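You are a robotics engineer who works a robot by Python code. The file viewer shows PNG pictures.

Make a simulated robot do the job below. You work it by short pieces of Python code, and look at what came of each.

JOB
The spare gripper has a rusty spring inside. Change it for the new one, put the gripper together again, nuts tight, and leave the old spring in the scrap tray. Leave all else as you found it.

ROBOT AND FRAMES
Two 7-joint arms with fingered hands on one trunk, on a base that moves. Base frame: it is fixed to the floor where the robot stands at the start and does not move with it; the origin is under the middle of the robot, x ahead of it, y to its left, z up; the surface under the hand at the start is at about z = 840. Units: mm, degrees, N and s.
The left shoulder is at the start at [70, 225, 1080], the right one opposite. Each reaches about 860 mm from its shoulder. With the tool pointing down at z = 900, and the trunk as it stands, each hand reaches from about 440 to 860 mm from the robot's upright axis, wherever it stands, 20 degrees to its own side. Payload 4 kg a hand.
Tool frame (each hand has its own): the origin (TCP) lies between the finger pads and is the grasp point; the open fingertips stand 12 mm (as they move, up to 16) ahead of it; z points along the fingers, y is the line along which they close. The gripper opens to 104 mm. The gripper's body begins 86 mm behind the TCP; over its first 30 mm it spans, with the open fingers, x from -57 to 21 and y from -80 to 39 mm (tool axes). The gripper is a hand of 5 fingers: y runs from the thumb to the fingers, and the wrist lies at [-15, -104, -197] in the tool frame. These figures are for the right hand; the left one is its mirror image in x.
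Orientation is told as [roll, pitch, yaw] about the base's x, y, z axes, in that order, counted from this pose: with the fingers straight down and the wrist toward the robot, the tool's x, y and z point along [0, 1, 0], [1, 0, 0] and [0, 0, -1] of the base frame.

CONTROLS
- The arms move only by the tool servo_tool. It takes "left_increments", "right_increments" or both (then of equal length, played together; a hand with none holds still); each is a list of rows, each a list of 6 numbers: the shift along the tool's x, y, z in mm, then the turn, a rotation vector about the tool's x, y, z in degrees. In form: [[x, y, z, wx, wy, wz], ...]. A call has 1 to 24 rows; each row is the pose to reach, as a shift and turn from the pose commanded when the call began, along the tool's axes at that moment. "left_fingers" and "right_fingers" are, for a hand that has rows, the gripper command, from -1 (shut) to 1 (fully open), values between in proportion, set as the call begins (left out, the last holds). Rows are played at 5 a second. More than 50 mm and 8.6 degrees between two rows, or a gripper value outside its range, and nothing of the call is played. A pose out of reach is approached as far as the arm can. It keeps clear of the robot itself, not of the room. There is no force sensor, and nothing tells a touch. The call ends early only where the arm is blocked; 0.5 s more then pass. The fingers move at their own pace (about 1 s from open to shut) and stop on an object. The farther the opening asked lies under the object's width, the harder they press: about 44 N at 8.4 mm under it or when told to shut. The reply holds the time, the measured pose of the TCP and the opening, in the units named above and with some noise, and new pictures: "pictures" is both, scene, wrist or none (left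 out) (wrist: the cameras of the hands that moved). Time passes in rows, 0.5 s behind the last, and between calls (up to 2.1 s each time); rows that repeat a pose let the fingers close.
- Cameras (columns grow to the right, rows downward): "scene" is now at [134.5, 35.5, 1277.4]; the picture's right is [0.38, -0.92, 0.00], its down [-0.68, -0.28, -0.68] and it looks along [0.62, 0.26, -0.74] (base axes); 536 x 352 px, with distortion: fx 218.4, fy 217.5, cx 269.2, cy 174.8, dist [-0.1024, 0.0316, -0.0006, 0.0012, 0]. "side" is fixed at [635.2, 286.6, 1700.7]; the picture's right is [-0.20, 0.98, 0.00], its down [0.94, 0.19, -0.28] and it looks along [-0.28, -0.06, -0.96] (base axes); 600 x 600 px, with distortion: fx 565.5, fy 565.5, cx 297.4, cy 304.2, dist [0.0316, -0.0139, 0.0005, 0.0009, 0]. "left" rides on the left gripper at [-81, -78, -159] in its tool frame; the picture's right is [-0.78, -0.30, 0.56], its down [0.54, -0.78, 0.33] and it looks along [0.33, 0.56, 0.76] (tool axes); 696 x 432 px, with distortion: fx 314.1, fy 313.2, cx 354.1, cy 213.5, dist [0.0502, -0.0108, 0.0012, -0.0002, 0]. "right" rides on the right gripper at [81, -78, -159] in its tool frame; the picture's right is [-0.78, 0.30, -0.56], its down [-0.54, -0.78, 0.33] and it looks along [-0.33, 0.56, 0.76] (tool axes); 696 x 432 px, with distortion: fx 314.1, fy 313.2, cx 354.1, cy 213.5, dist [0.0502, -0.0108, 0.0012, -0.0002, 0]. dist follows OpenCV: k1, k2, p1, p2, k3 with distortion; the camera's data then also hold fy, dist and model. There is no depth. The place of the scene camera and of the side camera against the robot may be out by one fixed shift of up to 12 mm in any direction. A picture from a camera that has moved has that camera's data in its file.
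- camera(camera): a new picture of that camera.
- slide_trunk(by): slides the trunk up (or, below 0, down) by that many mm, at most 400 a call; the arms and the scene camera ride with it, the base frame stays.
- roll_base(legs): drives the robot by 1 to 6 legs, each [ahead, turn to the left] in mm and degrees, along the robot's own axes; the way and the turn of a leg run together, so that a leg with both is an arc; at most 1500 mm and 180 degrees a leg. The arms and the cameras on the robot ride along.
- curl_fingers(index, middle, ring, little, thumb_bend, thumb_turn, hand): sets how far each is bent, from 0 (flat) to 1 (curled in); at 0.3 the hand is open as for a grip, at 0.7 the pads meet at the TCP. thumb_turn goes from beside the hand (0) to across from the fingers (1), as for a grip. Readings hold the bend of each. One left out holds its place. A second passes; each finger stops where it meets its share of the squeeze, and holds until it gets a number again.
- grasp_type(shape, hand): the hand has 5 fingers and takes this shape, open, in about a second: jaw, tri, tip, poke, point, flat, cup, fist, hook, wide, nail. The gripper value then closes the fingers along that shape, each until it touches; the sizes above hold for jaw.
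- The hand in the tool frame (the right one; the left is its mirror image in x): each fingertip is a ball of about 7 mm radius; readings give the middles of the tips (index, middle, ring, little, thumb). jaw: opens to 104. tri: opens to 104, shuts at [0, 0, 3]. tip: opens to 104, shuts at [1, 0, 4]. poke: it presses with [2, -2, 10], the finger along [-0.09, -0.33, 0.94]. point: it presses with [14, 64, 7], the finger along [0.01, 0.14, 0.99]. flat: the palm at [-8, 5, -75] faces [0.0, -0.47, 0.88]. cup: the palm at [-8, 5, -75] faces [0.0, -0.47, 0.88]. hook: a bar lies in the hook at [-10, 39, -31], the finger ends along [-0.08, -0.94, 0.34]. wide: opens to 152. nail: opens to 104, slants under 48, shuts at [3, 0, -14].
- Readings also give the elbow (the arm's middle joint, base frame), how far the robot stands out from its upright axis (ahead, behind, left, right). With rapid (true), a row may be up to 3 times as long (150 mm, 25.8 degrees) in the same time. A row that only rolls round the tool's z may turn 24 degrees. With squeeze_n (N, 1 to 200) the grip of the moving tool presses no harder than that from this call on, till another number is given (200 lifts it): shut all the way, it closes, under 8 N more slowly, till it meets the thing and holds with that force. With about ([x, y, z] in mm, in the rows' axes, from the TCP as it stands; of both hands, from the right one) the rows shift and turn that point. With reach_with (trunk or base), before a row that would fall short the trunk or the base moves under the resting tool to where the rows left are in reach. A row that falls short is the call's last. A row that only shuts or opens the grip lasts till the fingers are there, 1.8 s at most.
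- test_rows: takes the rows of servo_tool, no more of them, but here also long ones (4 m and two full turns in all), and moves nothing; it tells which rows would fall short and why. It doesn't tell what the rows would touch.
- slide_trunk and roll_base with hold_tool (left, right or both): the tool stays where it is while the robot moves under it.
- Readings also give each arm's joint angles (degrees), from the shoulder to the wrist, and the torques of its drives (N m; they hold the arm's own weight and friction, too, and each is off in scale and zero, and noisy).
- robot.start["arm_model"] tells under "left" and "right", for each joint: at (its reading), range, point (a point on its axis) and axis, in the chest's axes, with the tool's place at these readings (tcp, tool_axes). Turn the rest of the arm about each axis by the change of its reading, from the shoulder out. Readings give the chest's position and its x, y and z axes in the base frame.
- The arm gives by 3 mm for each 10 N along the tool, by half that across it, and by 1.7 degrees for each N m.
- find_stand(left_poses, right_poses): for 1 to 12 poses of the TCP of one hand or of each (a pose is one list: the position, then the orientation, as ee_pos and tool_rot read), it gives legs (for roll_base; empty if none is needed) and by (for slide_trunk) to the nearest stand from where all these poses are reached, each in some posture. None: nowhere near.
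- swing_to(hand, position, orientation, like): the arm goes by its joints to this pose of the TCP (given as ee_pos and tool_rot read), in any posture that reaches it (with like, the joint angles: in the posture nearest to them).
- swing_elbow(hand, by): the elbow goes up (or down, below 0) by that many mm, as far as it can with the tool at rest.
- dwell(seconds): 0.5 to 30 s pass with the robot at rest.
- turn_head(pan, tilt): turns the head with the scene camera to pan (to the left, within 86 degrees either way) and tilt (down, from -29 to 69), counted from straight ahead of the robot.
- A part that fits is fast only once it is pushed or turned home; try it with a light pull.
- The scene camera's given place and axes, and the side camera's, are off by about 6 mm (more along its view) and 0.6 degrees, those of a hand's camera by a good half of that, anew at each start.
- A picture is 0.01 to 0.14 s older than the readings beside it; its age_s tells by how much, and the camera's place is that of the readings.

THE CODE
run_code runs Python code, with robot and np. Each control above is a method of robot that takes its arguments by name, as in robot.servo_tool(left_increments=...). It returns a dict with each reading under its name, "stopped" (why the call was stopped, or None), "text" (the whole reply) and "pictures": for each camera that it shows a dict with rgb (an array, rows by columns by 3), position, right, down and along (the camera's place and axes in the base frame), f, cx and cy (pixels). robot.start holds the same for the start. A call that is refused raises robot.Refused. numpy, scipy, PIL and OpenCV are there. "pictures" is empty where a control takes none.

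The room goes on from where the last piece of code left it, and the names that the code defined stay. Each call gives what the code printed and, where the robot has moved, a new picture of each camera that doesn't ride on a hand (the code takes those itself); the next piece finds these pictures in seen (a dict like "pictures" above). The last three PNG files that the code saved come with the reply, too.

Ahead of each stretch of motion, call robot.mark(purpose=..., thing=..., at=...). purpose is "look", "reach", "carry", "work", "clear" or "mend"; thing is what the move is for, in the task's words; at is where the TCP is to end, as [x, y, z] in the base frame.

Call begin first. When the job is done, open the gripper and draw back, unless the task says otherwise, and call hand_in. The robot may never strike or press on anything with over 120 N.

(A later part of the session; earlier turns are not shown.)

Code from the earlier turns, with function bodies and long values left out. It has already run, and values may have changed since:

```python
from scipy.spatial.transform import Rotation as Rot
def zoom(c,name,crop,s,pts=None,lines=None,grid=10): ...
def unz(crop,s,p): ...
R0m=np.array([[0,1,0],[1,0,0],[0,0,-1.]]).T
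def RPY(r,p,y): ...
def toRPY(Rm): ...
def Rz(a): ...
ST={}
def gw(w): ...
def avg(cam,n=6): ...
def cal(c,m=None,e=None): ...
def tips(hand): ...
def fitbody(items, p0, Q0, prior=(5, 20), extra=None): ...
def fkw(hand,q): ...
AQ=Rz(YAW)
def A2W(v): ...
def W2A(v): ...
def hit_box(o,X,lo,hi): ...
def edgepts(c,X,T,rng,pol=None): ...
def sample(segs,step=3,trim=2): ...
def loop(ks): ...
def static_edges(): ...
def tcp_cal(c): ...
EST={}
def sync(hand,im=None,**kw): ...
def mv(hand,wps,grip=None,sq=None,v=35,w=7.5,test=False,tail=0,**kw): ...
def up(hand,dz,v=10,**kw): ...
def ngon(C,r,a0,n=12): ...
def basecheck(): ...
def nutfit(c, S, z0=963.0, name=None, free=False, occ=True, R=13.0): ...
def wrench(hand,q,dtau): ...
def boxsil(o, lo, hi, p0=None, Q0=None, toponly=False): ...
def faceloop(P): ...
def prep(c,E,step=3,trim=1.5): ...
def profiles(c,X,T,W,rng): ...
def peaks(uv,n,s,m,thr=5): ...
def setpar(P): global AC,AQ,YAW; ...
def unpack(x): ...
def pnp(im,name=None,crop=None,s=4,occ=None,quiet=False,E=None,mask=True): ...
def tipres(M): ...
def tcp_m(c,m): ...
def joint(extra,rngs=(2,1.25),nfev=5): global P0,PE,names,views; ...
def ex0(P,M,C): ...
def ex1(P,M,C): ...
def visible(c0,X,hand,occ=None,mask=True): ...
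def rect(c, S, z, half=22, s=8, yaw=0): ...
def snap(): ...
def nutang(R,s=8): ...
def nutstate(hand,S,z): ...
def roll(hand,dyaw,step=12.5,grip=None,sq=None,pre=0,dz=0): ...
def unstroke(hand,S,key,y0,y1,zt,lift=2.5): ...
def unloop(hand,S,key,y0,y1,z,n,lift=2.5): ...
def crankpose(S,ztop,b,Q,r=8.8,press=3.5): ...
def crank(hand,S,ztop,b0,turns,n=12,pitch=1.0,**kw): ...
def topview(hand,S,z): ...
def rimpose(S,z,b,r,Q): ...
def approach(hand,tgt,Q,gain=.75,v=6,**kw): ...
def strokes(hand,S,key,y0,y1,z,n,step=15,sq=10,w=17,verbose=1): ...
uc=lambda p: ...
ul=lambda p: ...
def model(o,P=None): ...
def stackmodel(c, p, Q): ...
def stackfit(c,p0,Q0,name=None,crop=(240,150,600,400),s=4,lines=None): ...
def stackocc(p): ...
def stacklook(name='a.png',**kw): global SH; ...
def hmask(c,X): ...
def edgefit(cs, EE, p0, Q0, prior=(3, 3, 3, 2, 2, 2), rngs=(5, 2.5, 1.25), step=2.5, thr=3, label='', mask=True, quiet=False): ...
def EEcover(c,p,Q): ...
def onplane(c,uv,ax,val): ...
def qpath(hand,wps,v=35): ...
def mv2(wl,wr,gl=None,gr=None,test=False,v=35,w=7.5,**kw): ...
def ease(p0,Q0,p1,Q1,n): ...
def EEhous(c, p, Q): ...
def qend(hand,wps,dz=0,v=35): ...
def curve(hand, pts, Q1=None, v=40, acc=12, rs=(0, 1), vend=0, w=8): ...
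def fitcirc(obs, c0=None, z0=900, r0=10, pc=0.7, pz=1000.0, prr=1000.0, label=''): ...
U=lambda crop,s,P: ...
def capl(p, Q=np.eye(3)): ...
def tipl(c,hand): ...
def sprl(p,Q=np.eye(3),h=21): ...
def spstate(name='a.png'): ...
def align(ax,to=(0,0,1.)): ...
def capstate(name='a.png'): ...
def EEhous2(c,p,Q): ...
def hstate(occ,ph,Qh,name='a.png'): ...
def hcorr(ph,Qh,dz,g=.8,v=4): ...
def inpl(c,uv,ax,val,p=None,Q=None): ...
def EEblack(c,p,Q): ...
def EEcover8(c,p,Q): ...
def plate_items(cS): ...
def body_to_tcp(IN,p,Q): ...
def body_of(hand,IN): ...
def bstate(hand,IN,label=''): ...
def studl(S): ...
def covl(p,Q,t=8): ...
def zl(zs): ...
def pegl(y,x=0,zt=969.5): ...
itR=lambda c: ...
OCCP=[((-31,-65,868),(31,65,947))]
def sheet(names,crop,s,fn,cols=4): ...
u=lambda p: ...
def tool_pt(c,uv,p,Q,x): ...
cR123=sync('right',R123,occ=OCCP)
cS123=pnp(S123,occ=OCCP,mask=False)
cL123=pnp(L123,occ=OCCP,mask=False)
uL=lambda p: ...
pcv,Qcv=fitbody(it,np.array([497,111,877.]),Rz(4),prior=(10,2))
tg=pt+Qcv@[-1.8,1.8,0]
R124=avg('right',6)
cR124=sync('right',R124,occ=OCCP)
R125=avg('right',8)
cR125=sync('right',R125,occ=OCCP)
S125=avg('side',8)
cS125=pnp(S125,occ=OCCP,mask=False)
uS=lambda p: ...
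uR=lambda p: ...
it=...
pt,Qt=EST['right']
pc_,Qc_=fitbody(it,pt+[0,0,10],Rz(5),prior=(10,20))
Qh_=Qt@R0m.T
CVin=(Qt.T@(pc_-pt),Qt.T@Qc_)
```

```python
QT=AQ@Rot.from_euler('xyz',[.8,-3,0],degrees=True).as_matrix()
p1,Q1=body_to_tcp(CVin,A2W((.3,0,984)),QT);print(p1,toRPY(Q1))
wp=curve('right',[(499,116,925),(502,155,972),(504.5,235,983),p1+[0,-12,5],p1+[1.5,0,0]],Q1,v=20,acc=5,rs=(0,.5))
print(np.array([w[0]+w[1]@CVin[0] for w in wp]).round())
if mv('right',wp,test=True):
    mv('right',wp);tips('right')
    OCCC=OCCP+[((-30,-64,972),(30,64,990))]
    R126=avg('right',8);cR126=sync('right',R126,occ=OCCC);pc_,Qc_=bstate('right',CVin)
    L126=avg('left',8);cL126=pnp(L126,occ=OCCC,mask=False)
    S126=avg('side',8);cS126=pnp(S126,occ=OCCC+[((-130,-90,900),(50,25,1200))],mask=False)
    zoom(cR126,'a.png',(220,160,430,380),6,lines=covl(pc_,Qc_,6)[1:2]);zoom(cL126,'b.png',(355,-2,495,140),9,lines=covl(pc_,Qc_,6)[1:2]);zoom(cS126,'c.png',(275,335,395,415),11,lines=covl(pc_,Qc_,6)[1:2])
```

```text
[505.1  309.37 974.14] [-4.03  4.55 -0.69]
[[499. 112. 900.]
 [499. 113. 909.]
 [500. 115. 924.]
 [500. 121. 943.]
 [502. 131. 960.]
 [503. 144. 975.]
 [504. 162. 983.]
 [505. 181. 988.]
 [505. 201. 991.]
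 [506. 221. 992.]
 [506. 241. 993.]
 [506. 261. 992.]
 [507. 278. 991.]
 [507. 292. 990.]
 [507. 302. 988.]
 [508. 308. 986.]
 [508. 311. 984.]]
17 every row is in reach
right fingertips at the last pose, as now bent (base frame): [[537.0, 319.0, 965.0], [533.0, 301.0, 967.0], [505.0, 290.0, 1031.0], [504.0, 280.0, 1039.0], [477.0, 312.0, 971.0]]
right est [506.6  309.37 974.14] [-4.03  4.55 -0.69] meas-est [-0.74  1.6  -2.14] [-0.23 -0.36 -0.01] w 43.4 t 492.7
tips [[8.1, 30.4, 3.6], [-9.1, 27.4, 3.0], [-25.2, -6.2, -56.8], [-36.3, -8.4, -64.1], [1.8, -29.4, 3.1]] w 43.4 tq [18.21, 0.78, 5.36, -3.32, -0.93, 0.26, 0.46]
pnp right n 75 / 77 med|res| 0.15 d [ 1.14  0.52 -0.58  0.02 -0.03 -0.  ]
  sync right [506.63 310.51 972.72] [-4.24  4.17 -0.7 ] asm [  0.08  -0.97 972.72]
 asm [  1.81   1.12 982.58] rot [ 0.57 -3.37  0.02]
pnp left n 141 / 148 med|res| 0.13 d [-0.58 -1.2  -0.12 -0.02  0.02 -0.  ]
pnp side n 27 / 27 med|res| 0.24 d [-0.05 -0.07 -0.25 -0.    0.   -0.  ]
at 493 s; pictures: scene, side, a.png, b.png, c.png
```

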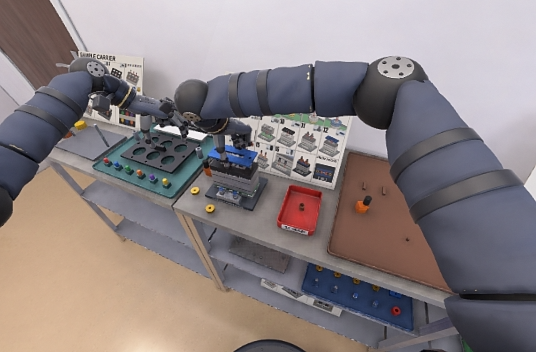

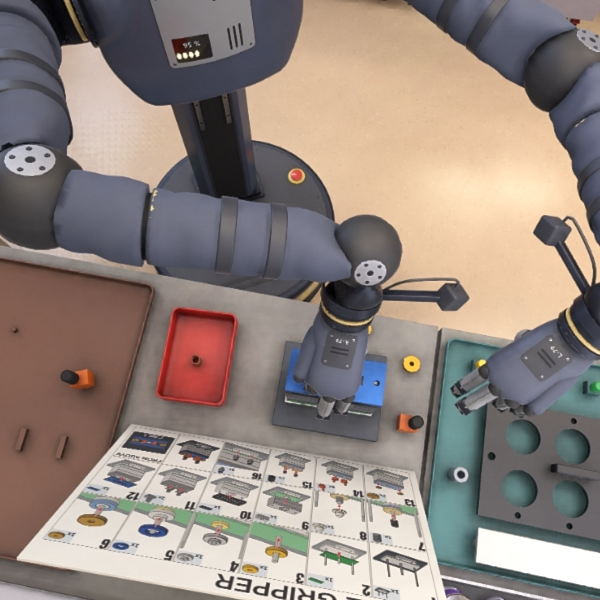

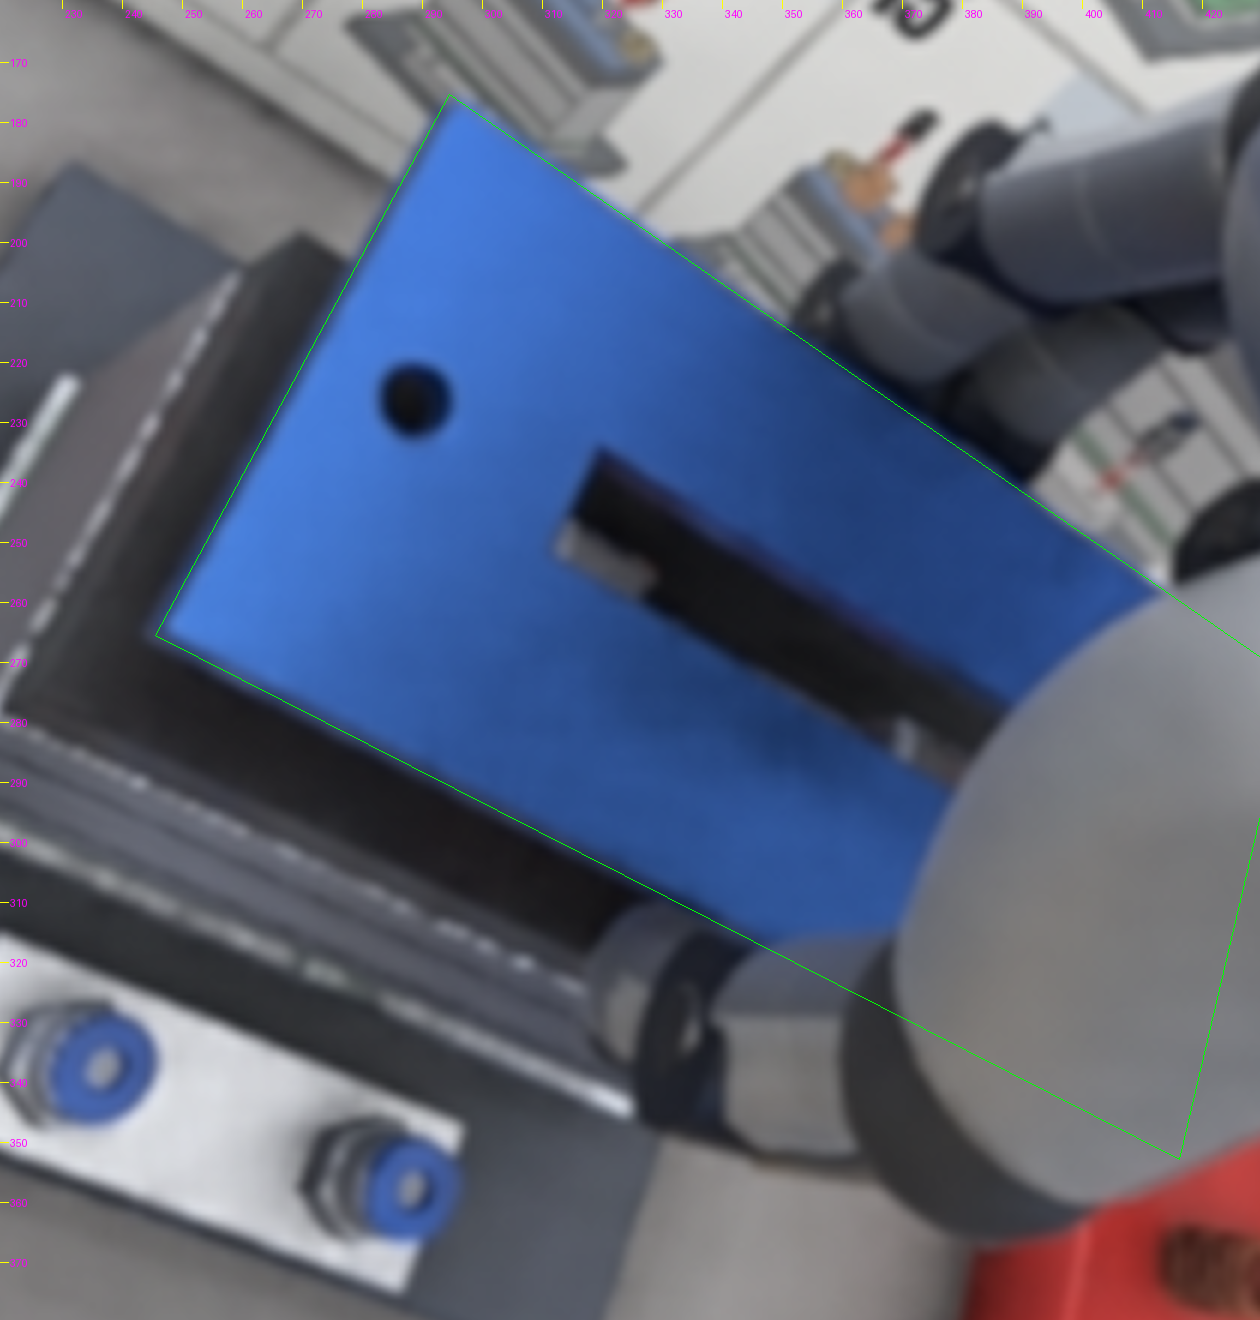

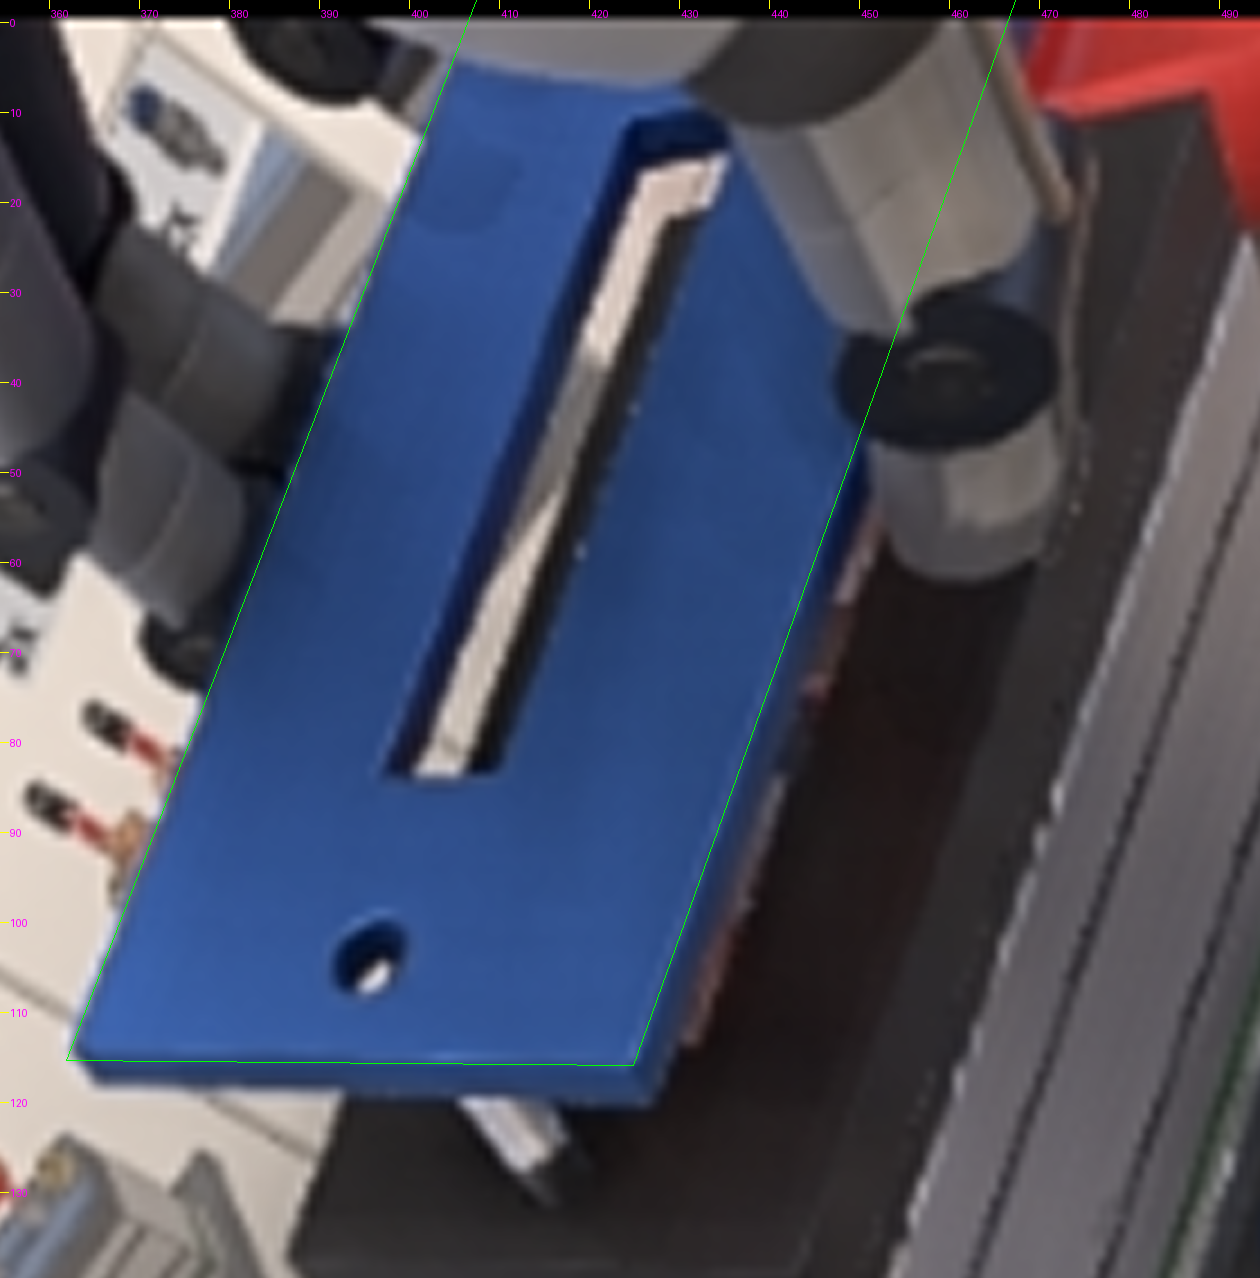

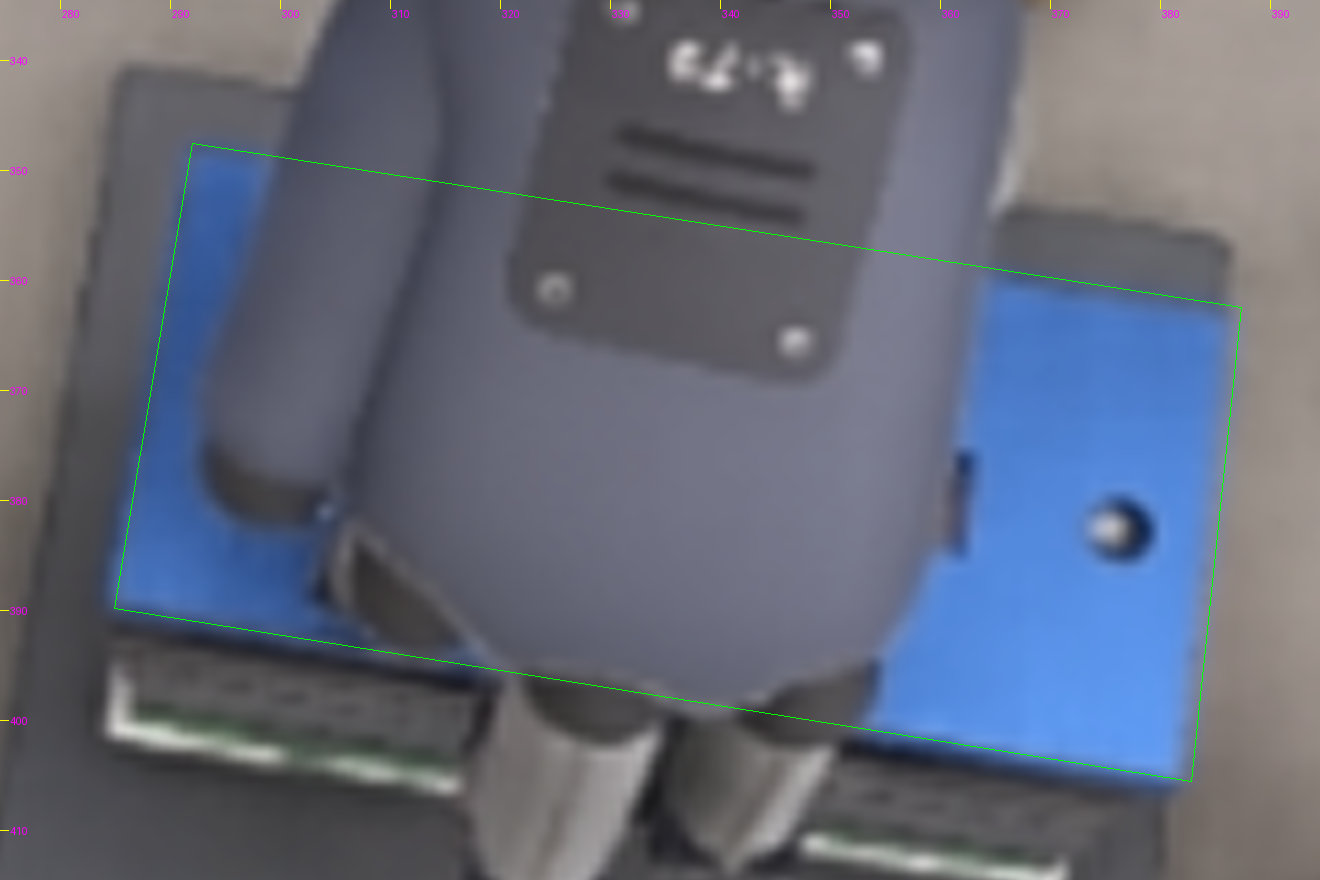

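```python
uR=lambda p:unz((220,160,430,380),6,p);uL=lambda p:unz((355,-2,495,140),9,p);uS=lambda p:unz((275,335,395,415),11,p)
it=[(cR126,'p',m,uR(u),.6) for m,u in(((28,62,0),(455,94)),((-28,62,0),(163,631)),((0,52,0),(414,401)),((5.5,33.5,0),(599,445)),((-5.5,33.5,0),(551,553)))]
it+=[(cL126,'p',m,uL(u),.35) for m,u in(((28,62,0),(70,1050)),((-28,62,0),(633,1062)),((-28,62,-6),(655,1107)),((0,52,0),(370,957)),((5.5,33.5,0),(381,779)),((-5.5,33.5,0),(498,774)),((5.5,-33.5,0),(628,118)))]
it+=[(cS126,'p',m,uS(u),.35) for m,u in(((-28,-62,0),(187,148)),((28,-62,0),(108,613)),((-28,62,0),(1233,315)),((28,62,0),(1183,785)),((0,52,0),(1118,529)))]
pc_,Qc_=fitbody(it,pc_,Qc_,prior=(5,5));pt,Qt=EST['right'];CVin=(Qt.T@(pc_-pt),Qt.T@Qc_);bstate('right',CVin)
def cvholes(p,Q): print('  hole bottoms',[np.round(W2A(p+Q@[0,s*52,-6])-[0,s*52,0],2) for s in(1,-1)],'tips',[np.round(W2A(EST['right'][0]+EST['right'][1]@np.array(t)),1) for t in np.array(ST['right_fingertips'])[[0,1,4]]])
cvholes(pc_,Qc_)
```

```text
res [ 0.5  0.6 -0.2  0.6  0.8  0.1  1.3  1.4  1.8 -0.2 -0.7  2.   0.3  1.4  0.8  0.3 -0.2  0.5  0.7 -1.6 -0.9 -1.8 -1.6  2.5  0.1 -1.2 -0.3 -1.5  0.3 -0.3 -0.
  0.4  1.2  0.9] sd [0.14 0.12 0.22 0.23 0.43 0.12]
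 asm [  2.22   0.39 982.5 ] rot [-0.1  -3.89 -0.17]
  hole bottoms [array([  2.79,   0.38, 976.42]), array([  2.47,   0.37, 976.6 ])] tips [array([ 30.4,   5.4, 966.3]), array([ 26.8, -11.6, 968.4]), array([-29.4,   2. , 971.6])]
at 493 s; pictures: none, as the robot has not moved
```

```python
pt,Qt=EST['right']
mv('right',[(pt+AQ@[-1.8,-.35,-5],Rz(.15)@Qt,3)])
def cvlook(n):
    R=avg('right',6);cR=sync('right',R,occ=OCCC);p,Q=bstate('right',CVin);cvholes(p,Q)
    L=avg('left',6);cL=pnp(L,occ=OCCC,mask=False,quiet=True);S=avg('side',6);cS=cal(S)
    globals().update({'cR%d'%n:cR,'cL%d'%n:cL,'cS%d'%n:cS})
    Ls=covl(p,Q,6);Ls=[Ls[1],Ls[6],Ls[8],Ls[11]]
    zoom(cR,'a.png',(235,165,405,325),6,lines=Ls);zoom(cL,'b.png',(355,-2,495,150),8,lines=Ls);zoom(cS,'c.png',(275,335,395,415),10,lines=Ls)
cvlook(127)
```

```text
right est [504.85 310.09 967.72] [-4.24  4.17 -0.55] meas-est [0.4  0.49 0.09] [-0.18  0.4  -0.1 ] w 44.8 t 493.6
pnp right n 73 / 77 med|res| 0.15 d [ 0.52  0.4  -0.38  0.02 -0.02 -0.01]
  sync right [505.25 310.32 967.74] [-4.4   4.55 -0.66] asm [ -1.31  -1.12 967.74]
 asm [  0.89   0.27 977.5 ] rot [-0.25 -3.51 -0.11]
  hole bottoms [array([  1.38,   0.25, 971.29]), array([  1.14,   0.23, 971.73])] tips [array([ 29. ,   5.3, 961.1]), array([ 25.4, -11.7, 963.3]), array([-32.7,   0.1, 967.3])]
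at 494 s; pictures: scene, side, a.png, b.png, c.png
```

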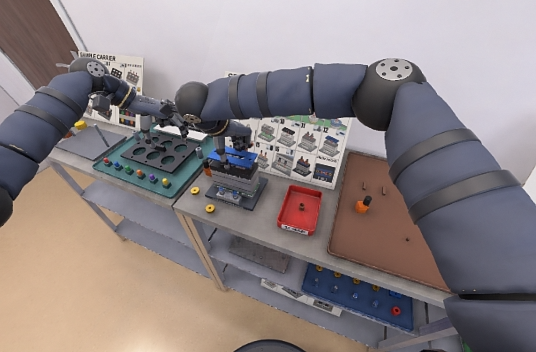

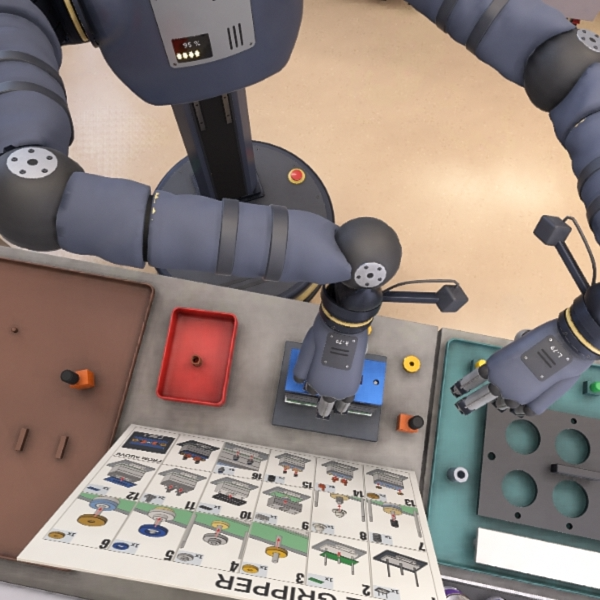

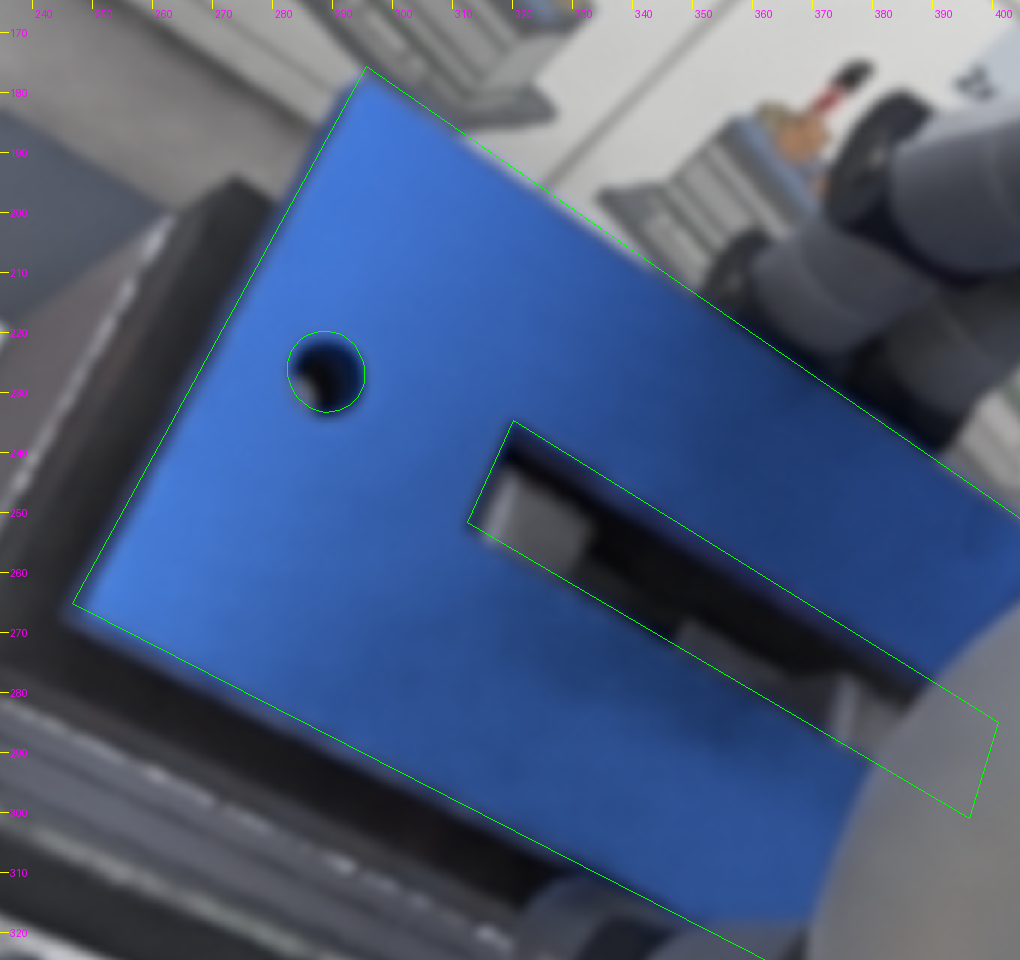

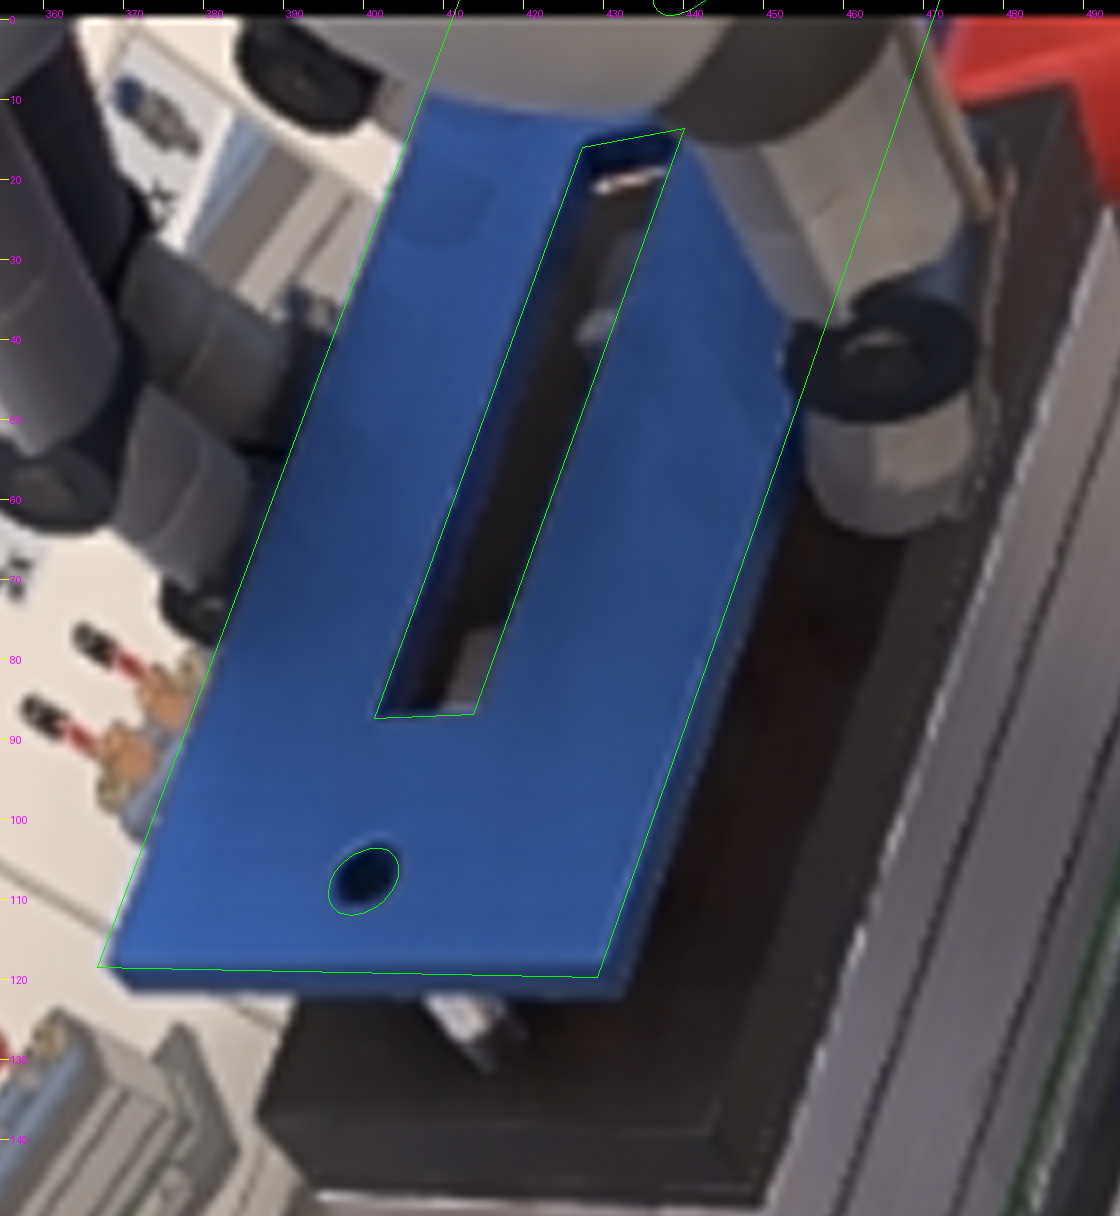

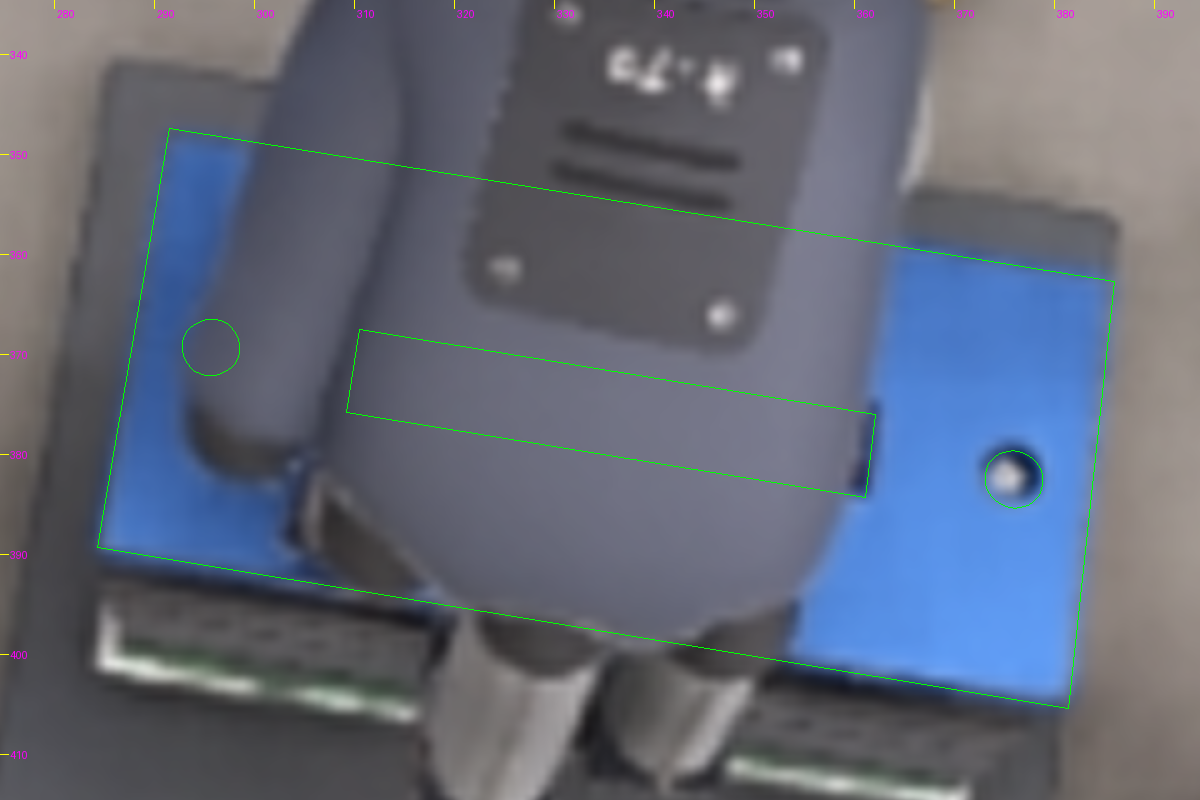

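```python
uR=lambda p:unz((235,165,405,325),6,p);uL=lambda p:unz((355,-2,495,150),8,p);uS=lambda p:unz((275,335,395,415),10,p)
it=[(cR127,'p',m,uR(u),.7) for m,u in(((28,62,0),(360,72)),((-28,62,0),(72,614)),((0,52,0),(326,377)),((5.5,33.5,0),(512,428)),((-5.5,33.5,0),(465,533)))]
it+=[(cL127,'p',m,uL(u),.35) for m,u in(((28,62,0),(104,962)),((-28,62,0),(606,965)),((-28,62,-6),(625,1000)),((0,52,0),(366,876)),((5.5,33.5,0),(377,714)),((-5.5,33.5,0),(478,708)),((5.5,-33.5,0),(585,148)))]
it+=[(cS127,'p',m,uS(u),.35) for m,u in(((-28,-62,0),(172,133)),((28,-62,0),(100,555)),((-28,62,0),(1116,270)),((28,62,0),(1066,697)),((0,52,0),(1014,472)))]
pc_,Qc_=fitbody(it,*body_of('right',CVin),prior=(5,5));pt,Qt=EST['right'];CVin=(Qt.T@(pc_-pt),Qt.T@Qc_);bstate('right',CVin);cvholes(pc_,Qc_)
print('slot bottom centre at pegs',[W2A(pc_+Qc_@[0,s*23.5,-6]) for s in(1,-1)])
```

```text
res [ 0.8 -0.2  0.7  0.5  0.2  0.5  0.5 -0.4  1.  -0.9 -0.9  1.2 -0.4 -0.1  0.3  0.7  0.9 -0.2  0.6  0.1  0.  -0.2 -0.3  0.6 -1.4 -0.9 -0.1 -1.1 -0.4  0.2  1.8
  0.8  0.4 -0.5] sd [0.14 0.12 0.22 0.23 0.44 0.12]
 asm [  0.46   0.22 977.75] rot [ 0.48 -2.79  0.5 ]
  hole bottoms [array([  0.28,   0.28, 972.19]), array([  1.22,   0.26, 971.31])] tips [array([ 29. ,   5.3, 961.1]), array([ 25.4, -11.7, 963.3]), array([-32.7,   0.1, 967.3])]
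slot bottom centre at pegs [array([  0.54,  23.77, 971.95]), array([  0.96, -23.23, 971.55])]
at 494 s; pictures: none, as the robot has not moved
```

```python
pt,Qt=EST['right'];Q1=Rz(-.4)@Qt;d=AQ@np.array([-.45,-.15,0])
mv('right',[(pt+d+[0,0,-1],Q1,3),(pt+d+[0,0,-7],Q1,2)]);tips('right')
OCCC=OCCP+[((-30,-64,950),(30,64,980))]
cvlook(128)
```

```text
right est [504.8  310.15 960.74] [-4.4   4.55 -1.06] meas-est [-0.49 -0.05  1.99] [ 0.2  -0.22 -0.08] w 44.5 t 494.7
tips [[8.1, 30.4, 3.6], [-9.1, 27.4, 3.0], [-25.2, -6.2, -56.8], [-36.3, -8.4, -64.1], [1.3, -29.6, 2.9]] w 44.5 tq [15.16, 0.73, 3.8, -2.66, -0.29, 0.43, 0.5]
pnp right n 73 / 77 med|res| 0.14 d [-0.07 -0.23  0.01 -0.   -0.01 -0.01]
  sync right [504.45 309.85 962.76] [-4.2   4.33 -1.15] asm [ -2.12  -1.55 962.76]
 asm [ -0.39  -0.26 972.78] rot [ 0.67 -3.03 -0.01]
  hole bottoms [array([ -0.07,  -0.18, 967.4 ]), array([ -0.06,  -0.21, 966.17])] tips [array([ 28.3,   4.6, 956.3]), array([ 24.5, -12.3, 958.4]), array([-31.8,   1.2, 962. ])]
at 495 s; pictures: scene, side, a.png, b.png, c.png
```

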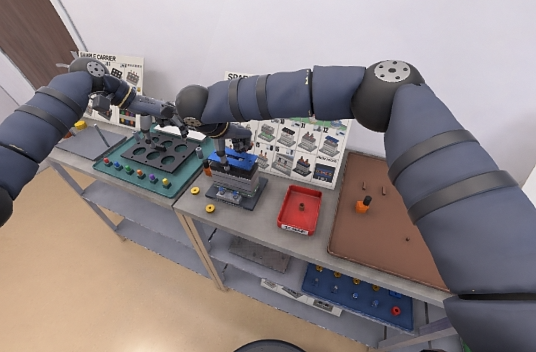

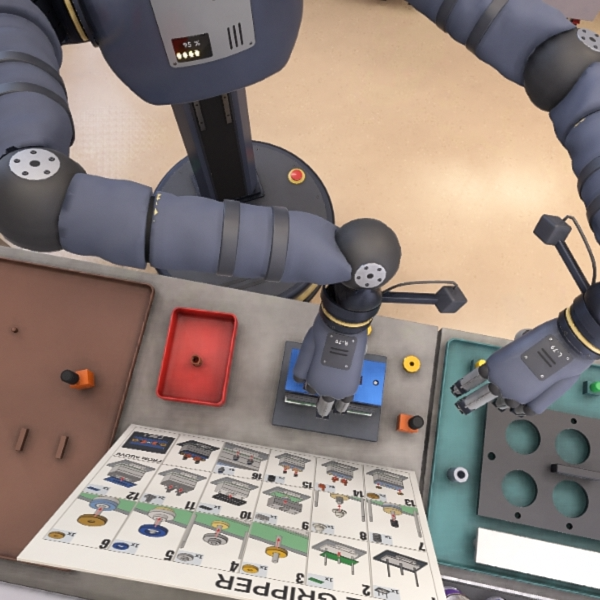

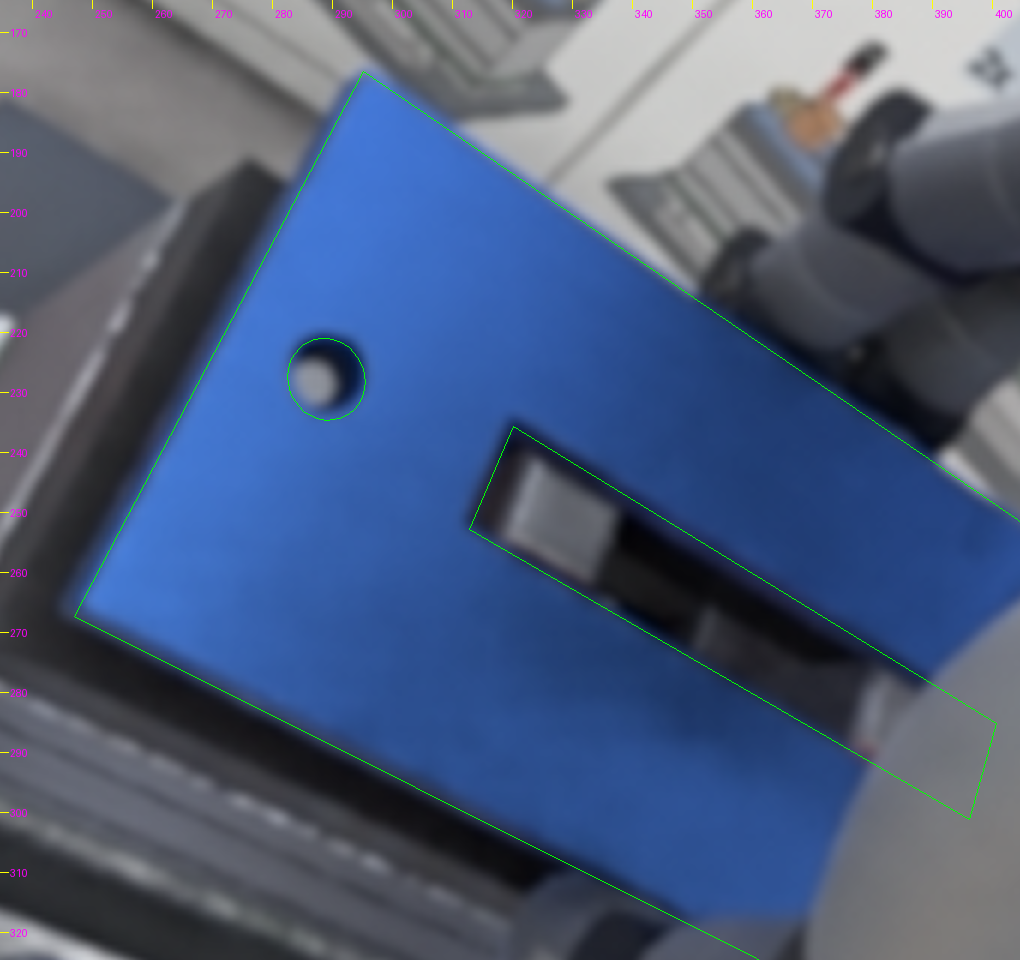

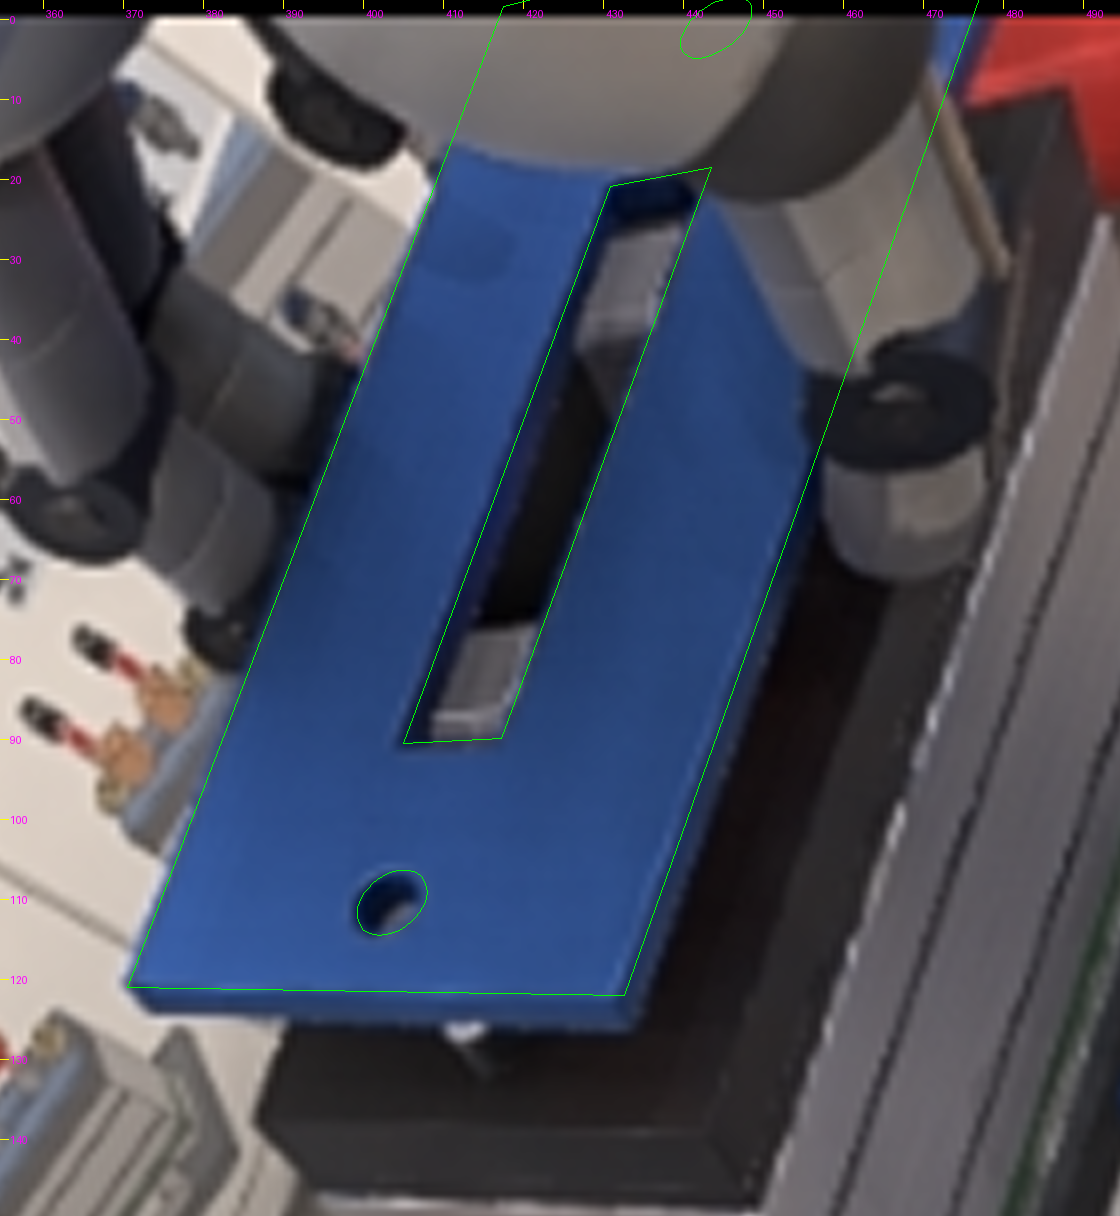

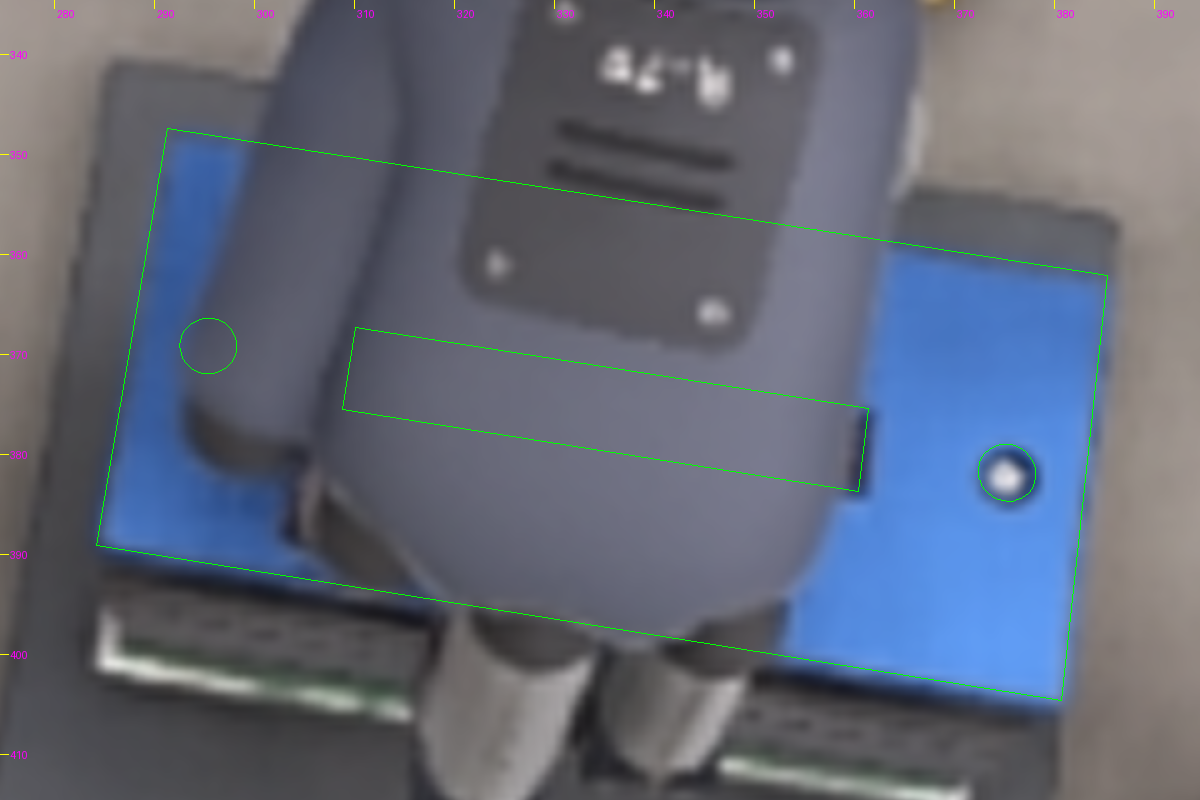

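```python
pt,Qt=EST['right']
mv('right',[(pt+[0,0,1],Qt,1)],grip=gw(64),tail=1);tips('right')
def cvlook2(n,z=953.2):
    R=avg('right',6);cR=sync('right',R,occ=OCCC)
    L=avg('left',8);cL=pnp(L,occ=OCCC,mask=False,quiet=True);S=avg('side',6);cS=cal(S)
    globals().update({'cR%d'%n:cR,'cL%d'%n:cL,'cS%d'%n:cS})
    Ls=covl(A2W((0,0,z)),AQ,6);Ls=[Ls[1],Ls[8],Ls[11]]
    zoom(cR,'a.png',(215,165,405,345),6,lines=Ls);zoom(cL,'b.png',(365,-2,505,160),8,lines=Ls);zoom(cS,'c.png',(275,335,395,415),10,lines=Ls)
cvlook2(129)
```

```text
right est [504.45 309.85 963.76] [-4.2   4.33 -1.15] meas-est [ 0.52 -1.01 -3.28] [-0.25  0.24 -0.04] w 51.7 t 495.5
tips [[9.5, 34.5, 3.8], [-8.6, 32.6, 3.3], [-25.2, -6.2, -56.8], [-36.3, -8.4, -64.1], [-0.3, -34.6, 2.9]] w 51.7 tq [16.82, 0.92, 5.14, -3.9, -0.66, 0.27, 0.47]
pnp right n 125 / 128 med|res| 0.14 d [ 0.02  0.82  0.35  0.01 -0.01 -0.02]
  sync right [504.98 308.84 961.19] [-4.43  4.57 -1.21] asm [ -1.63  -2.58 961.19]
at 496 s; pictures: scene, side, a.png, b.png, c.png
```

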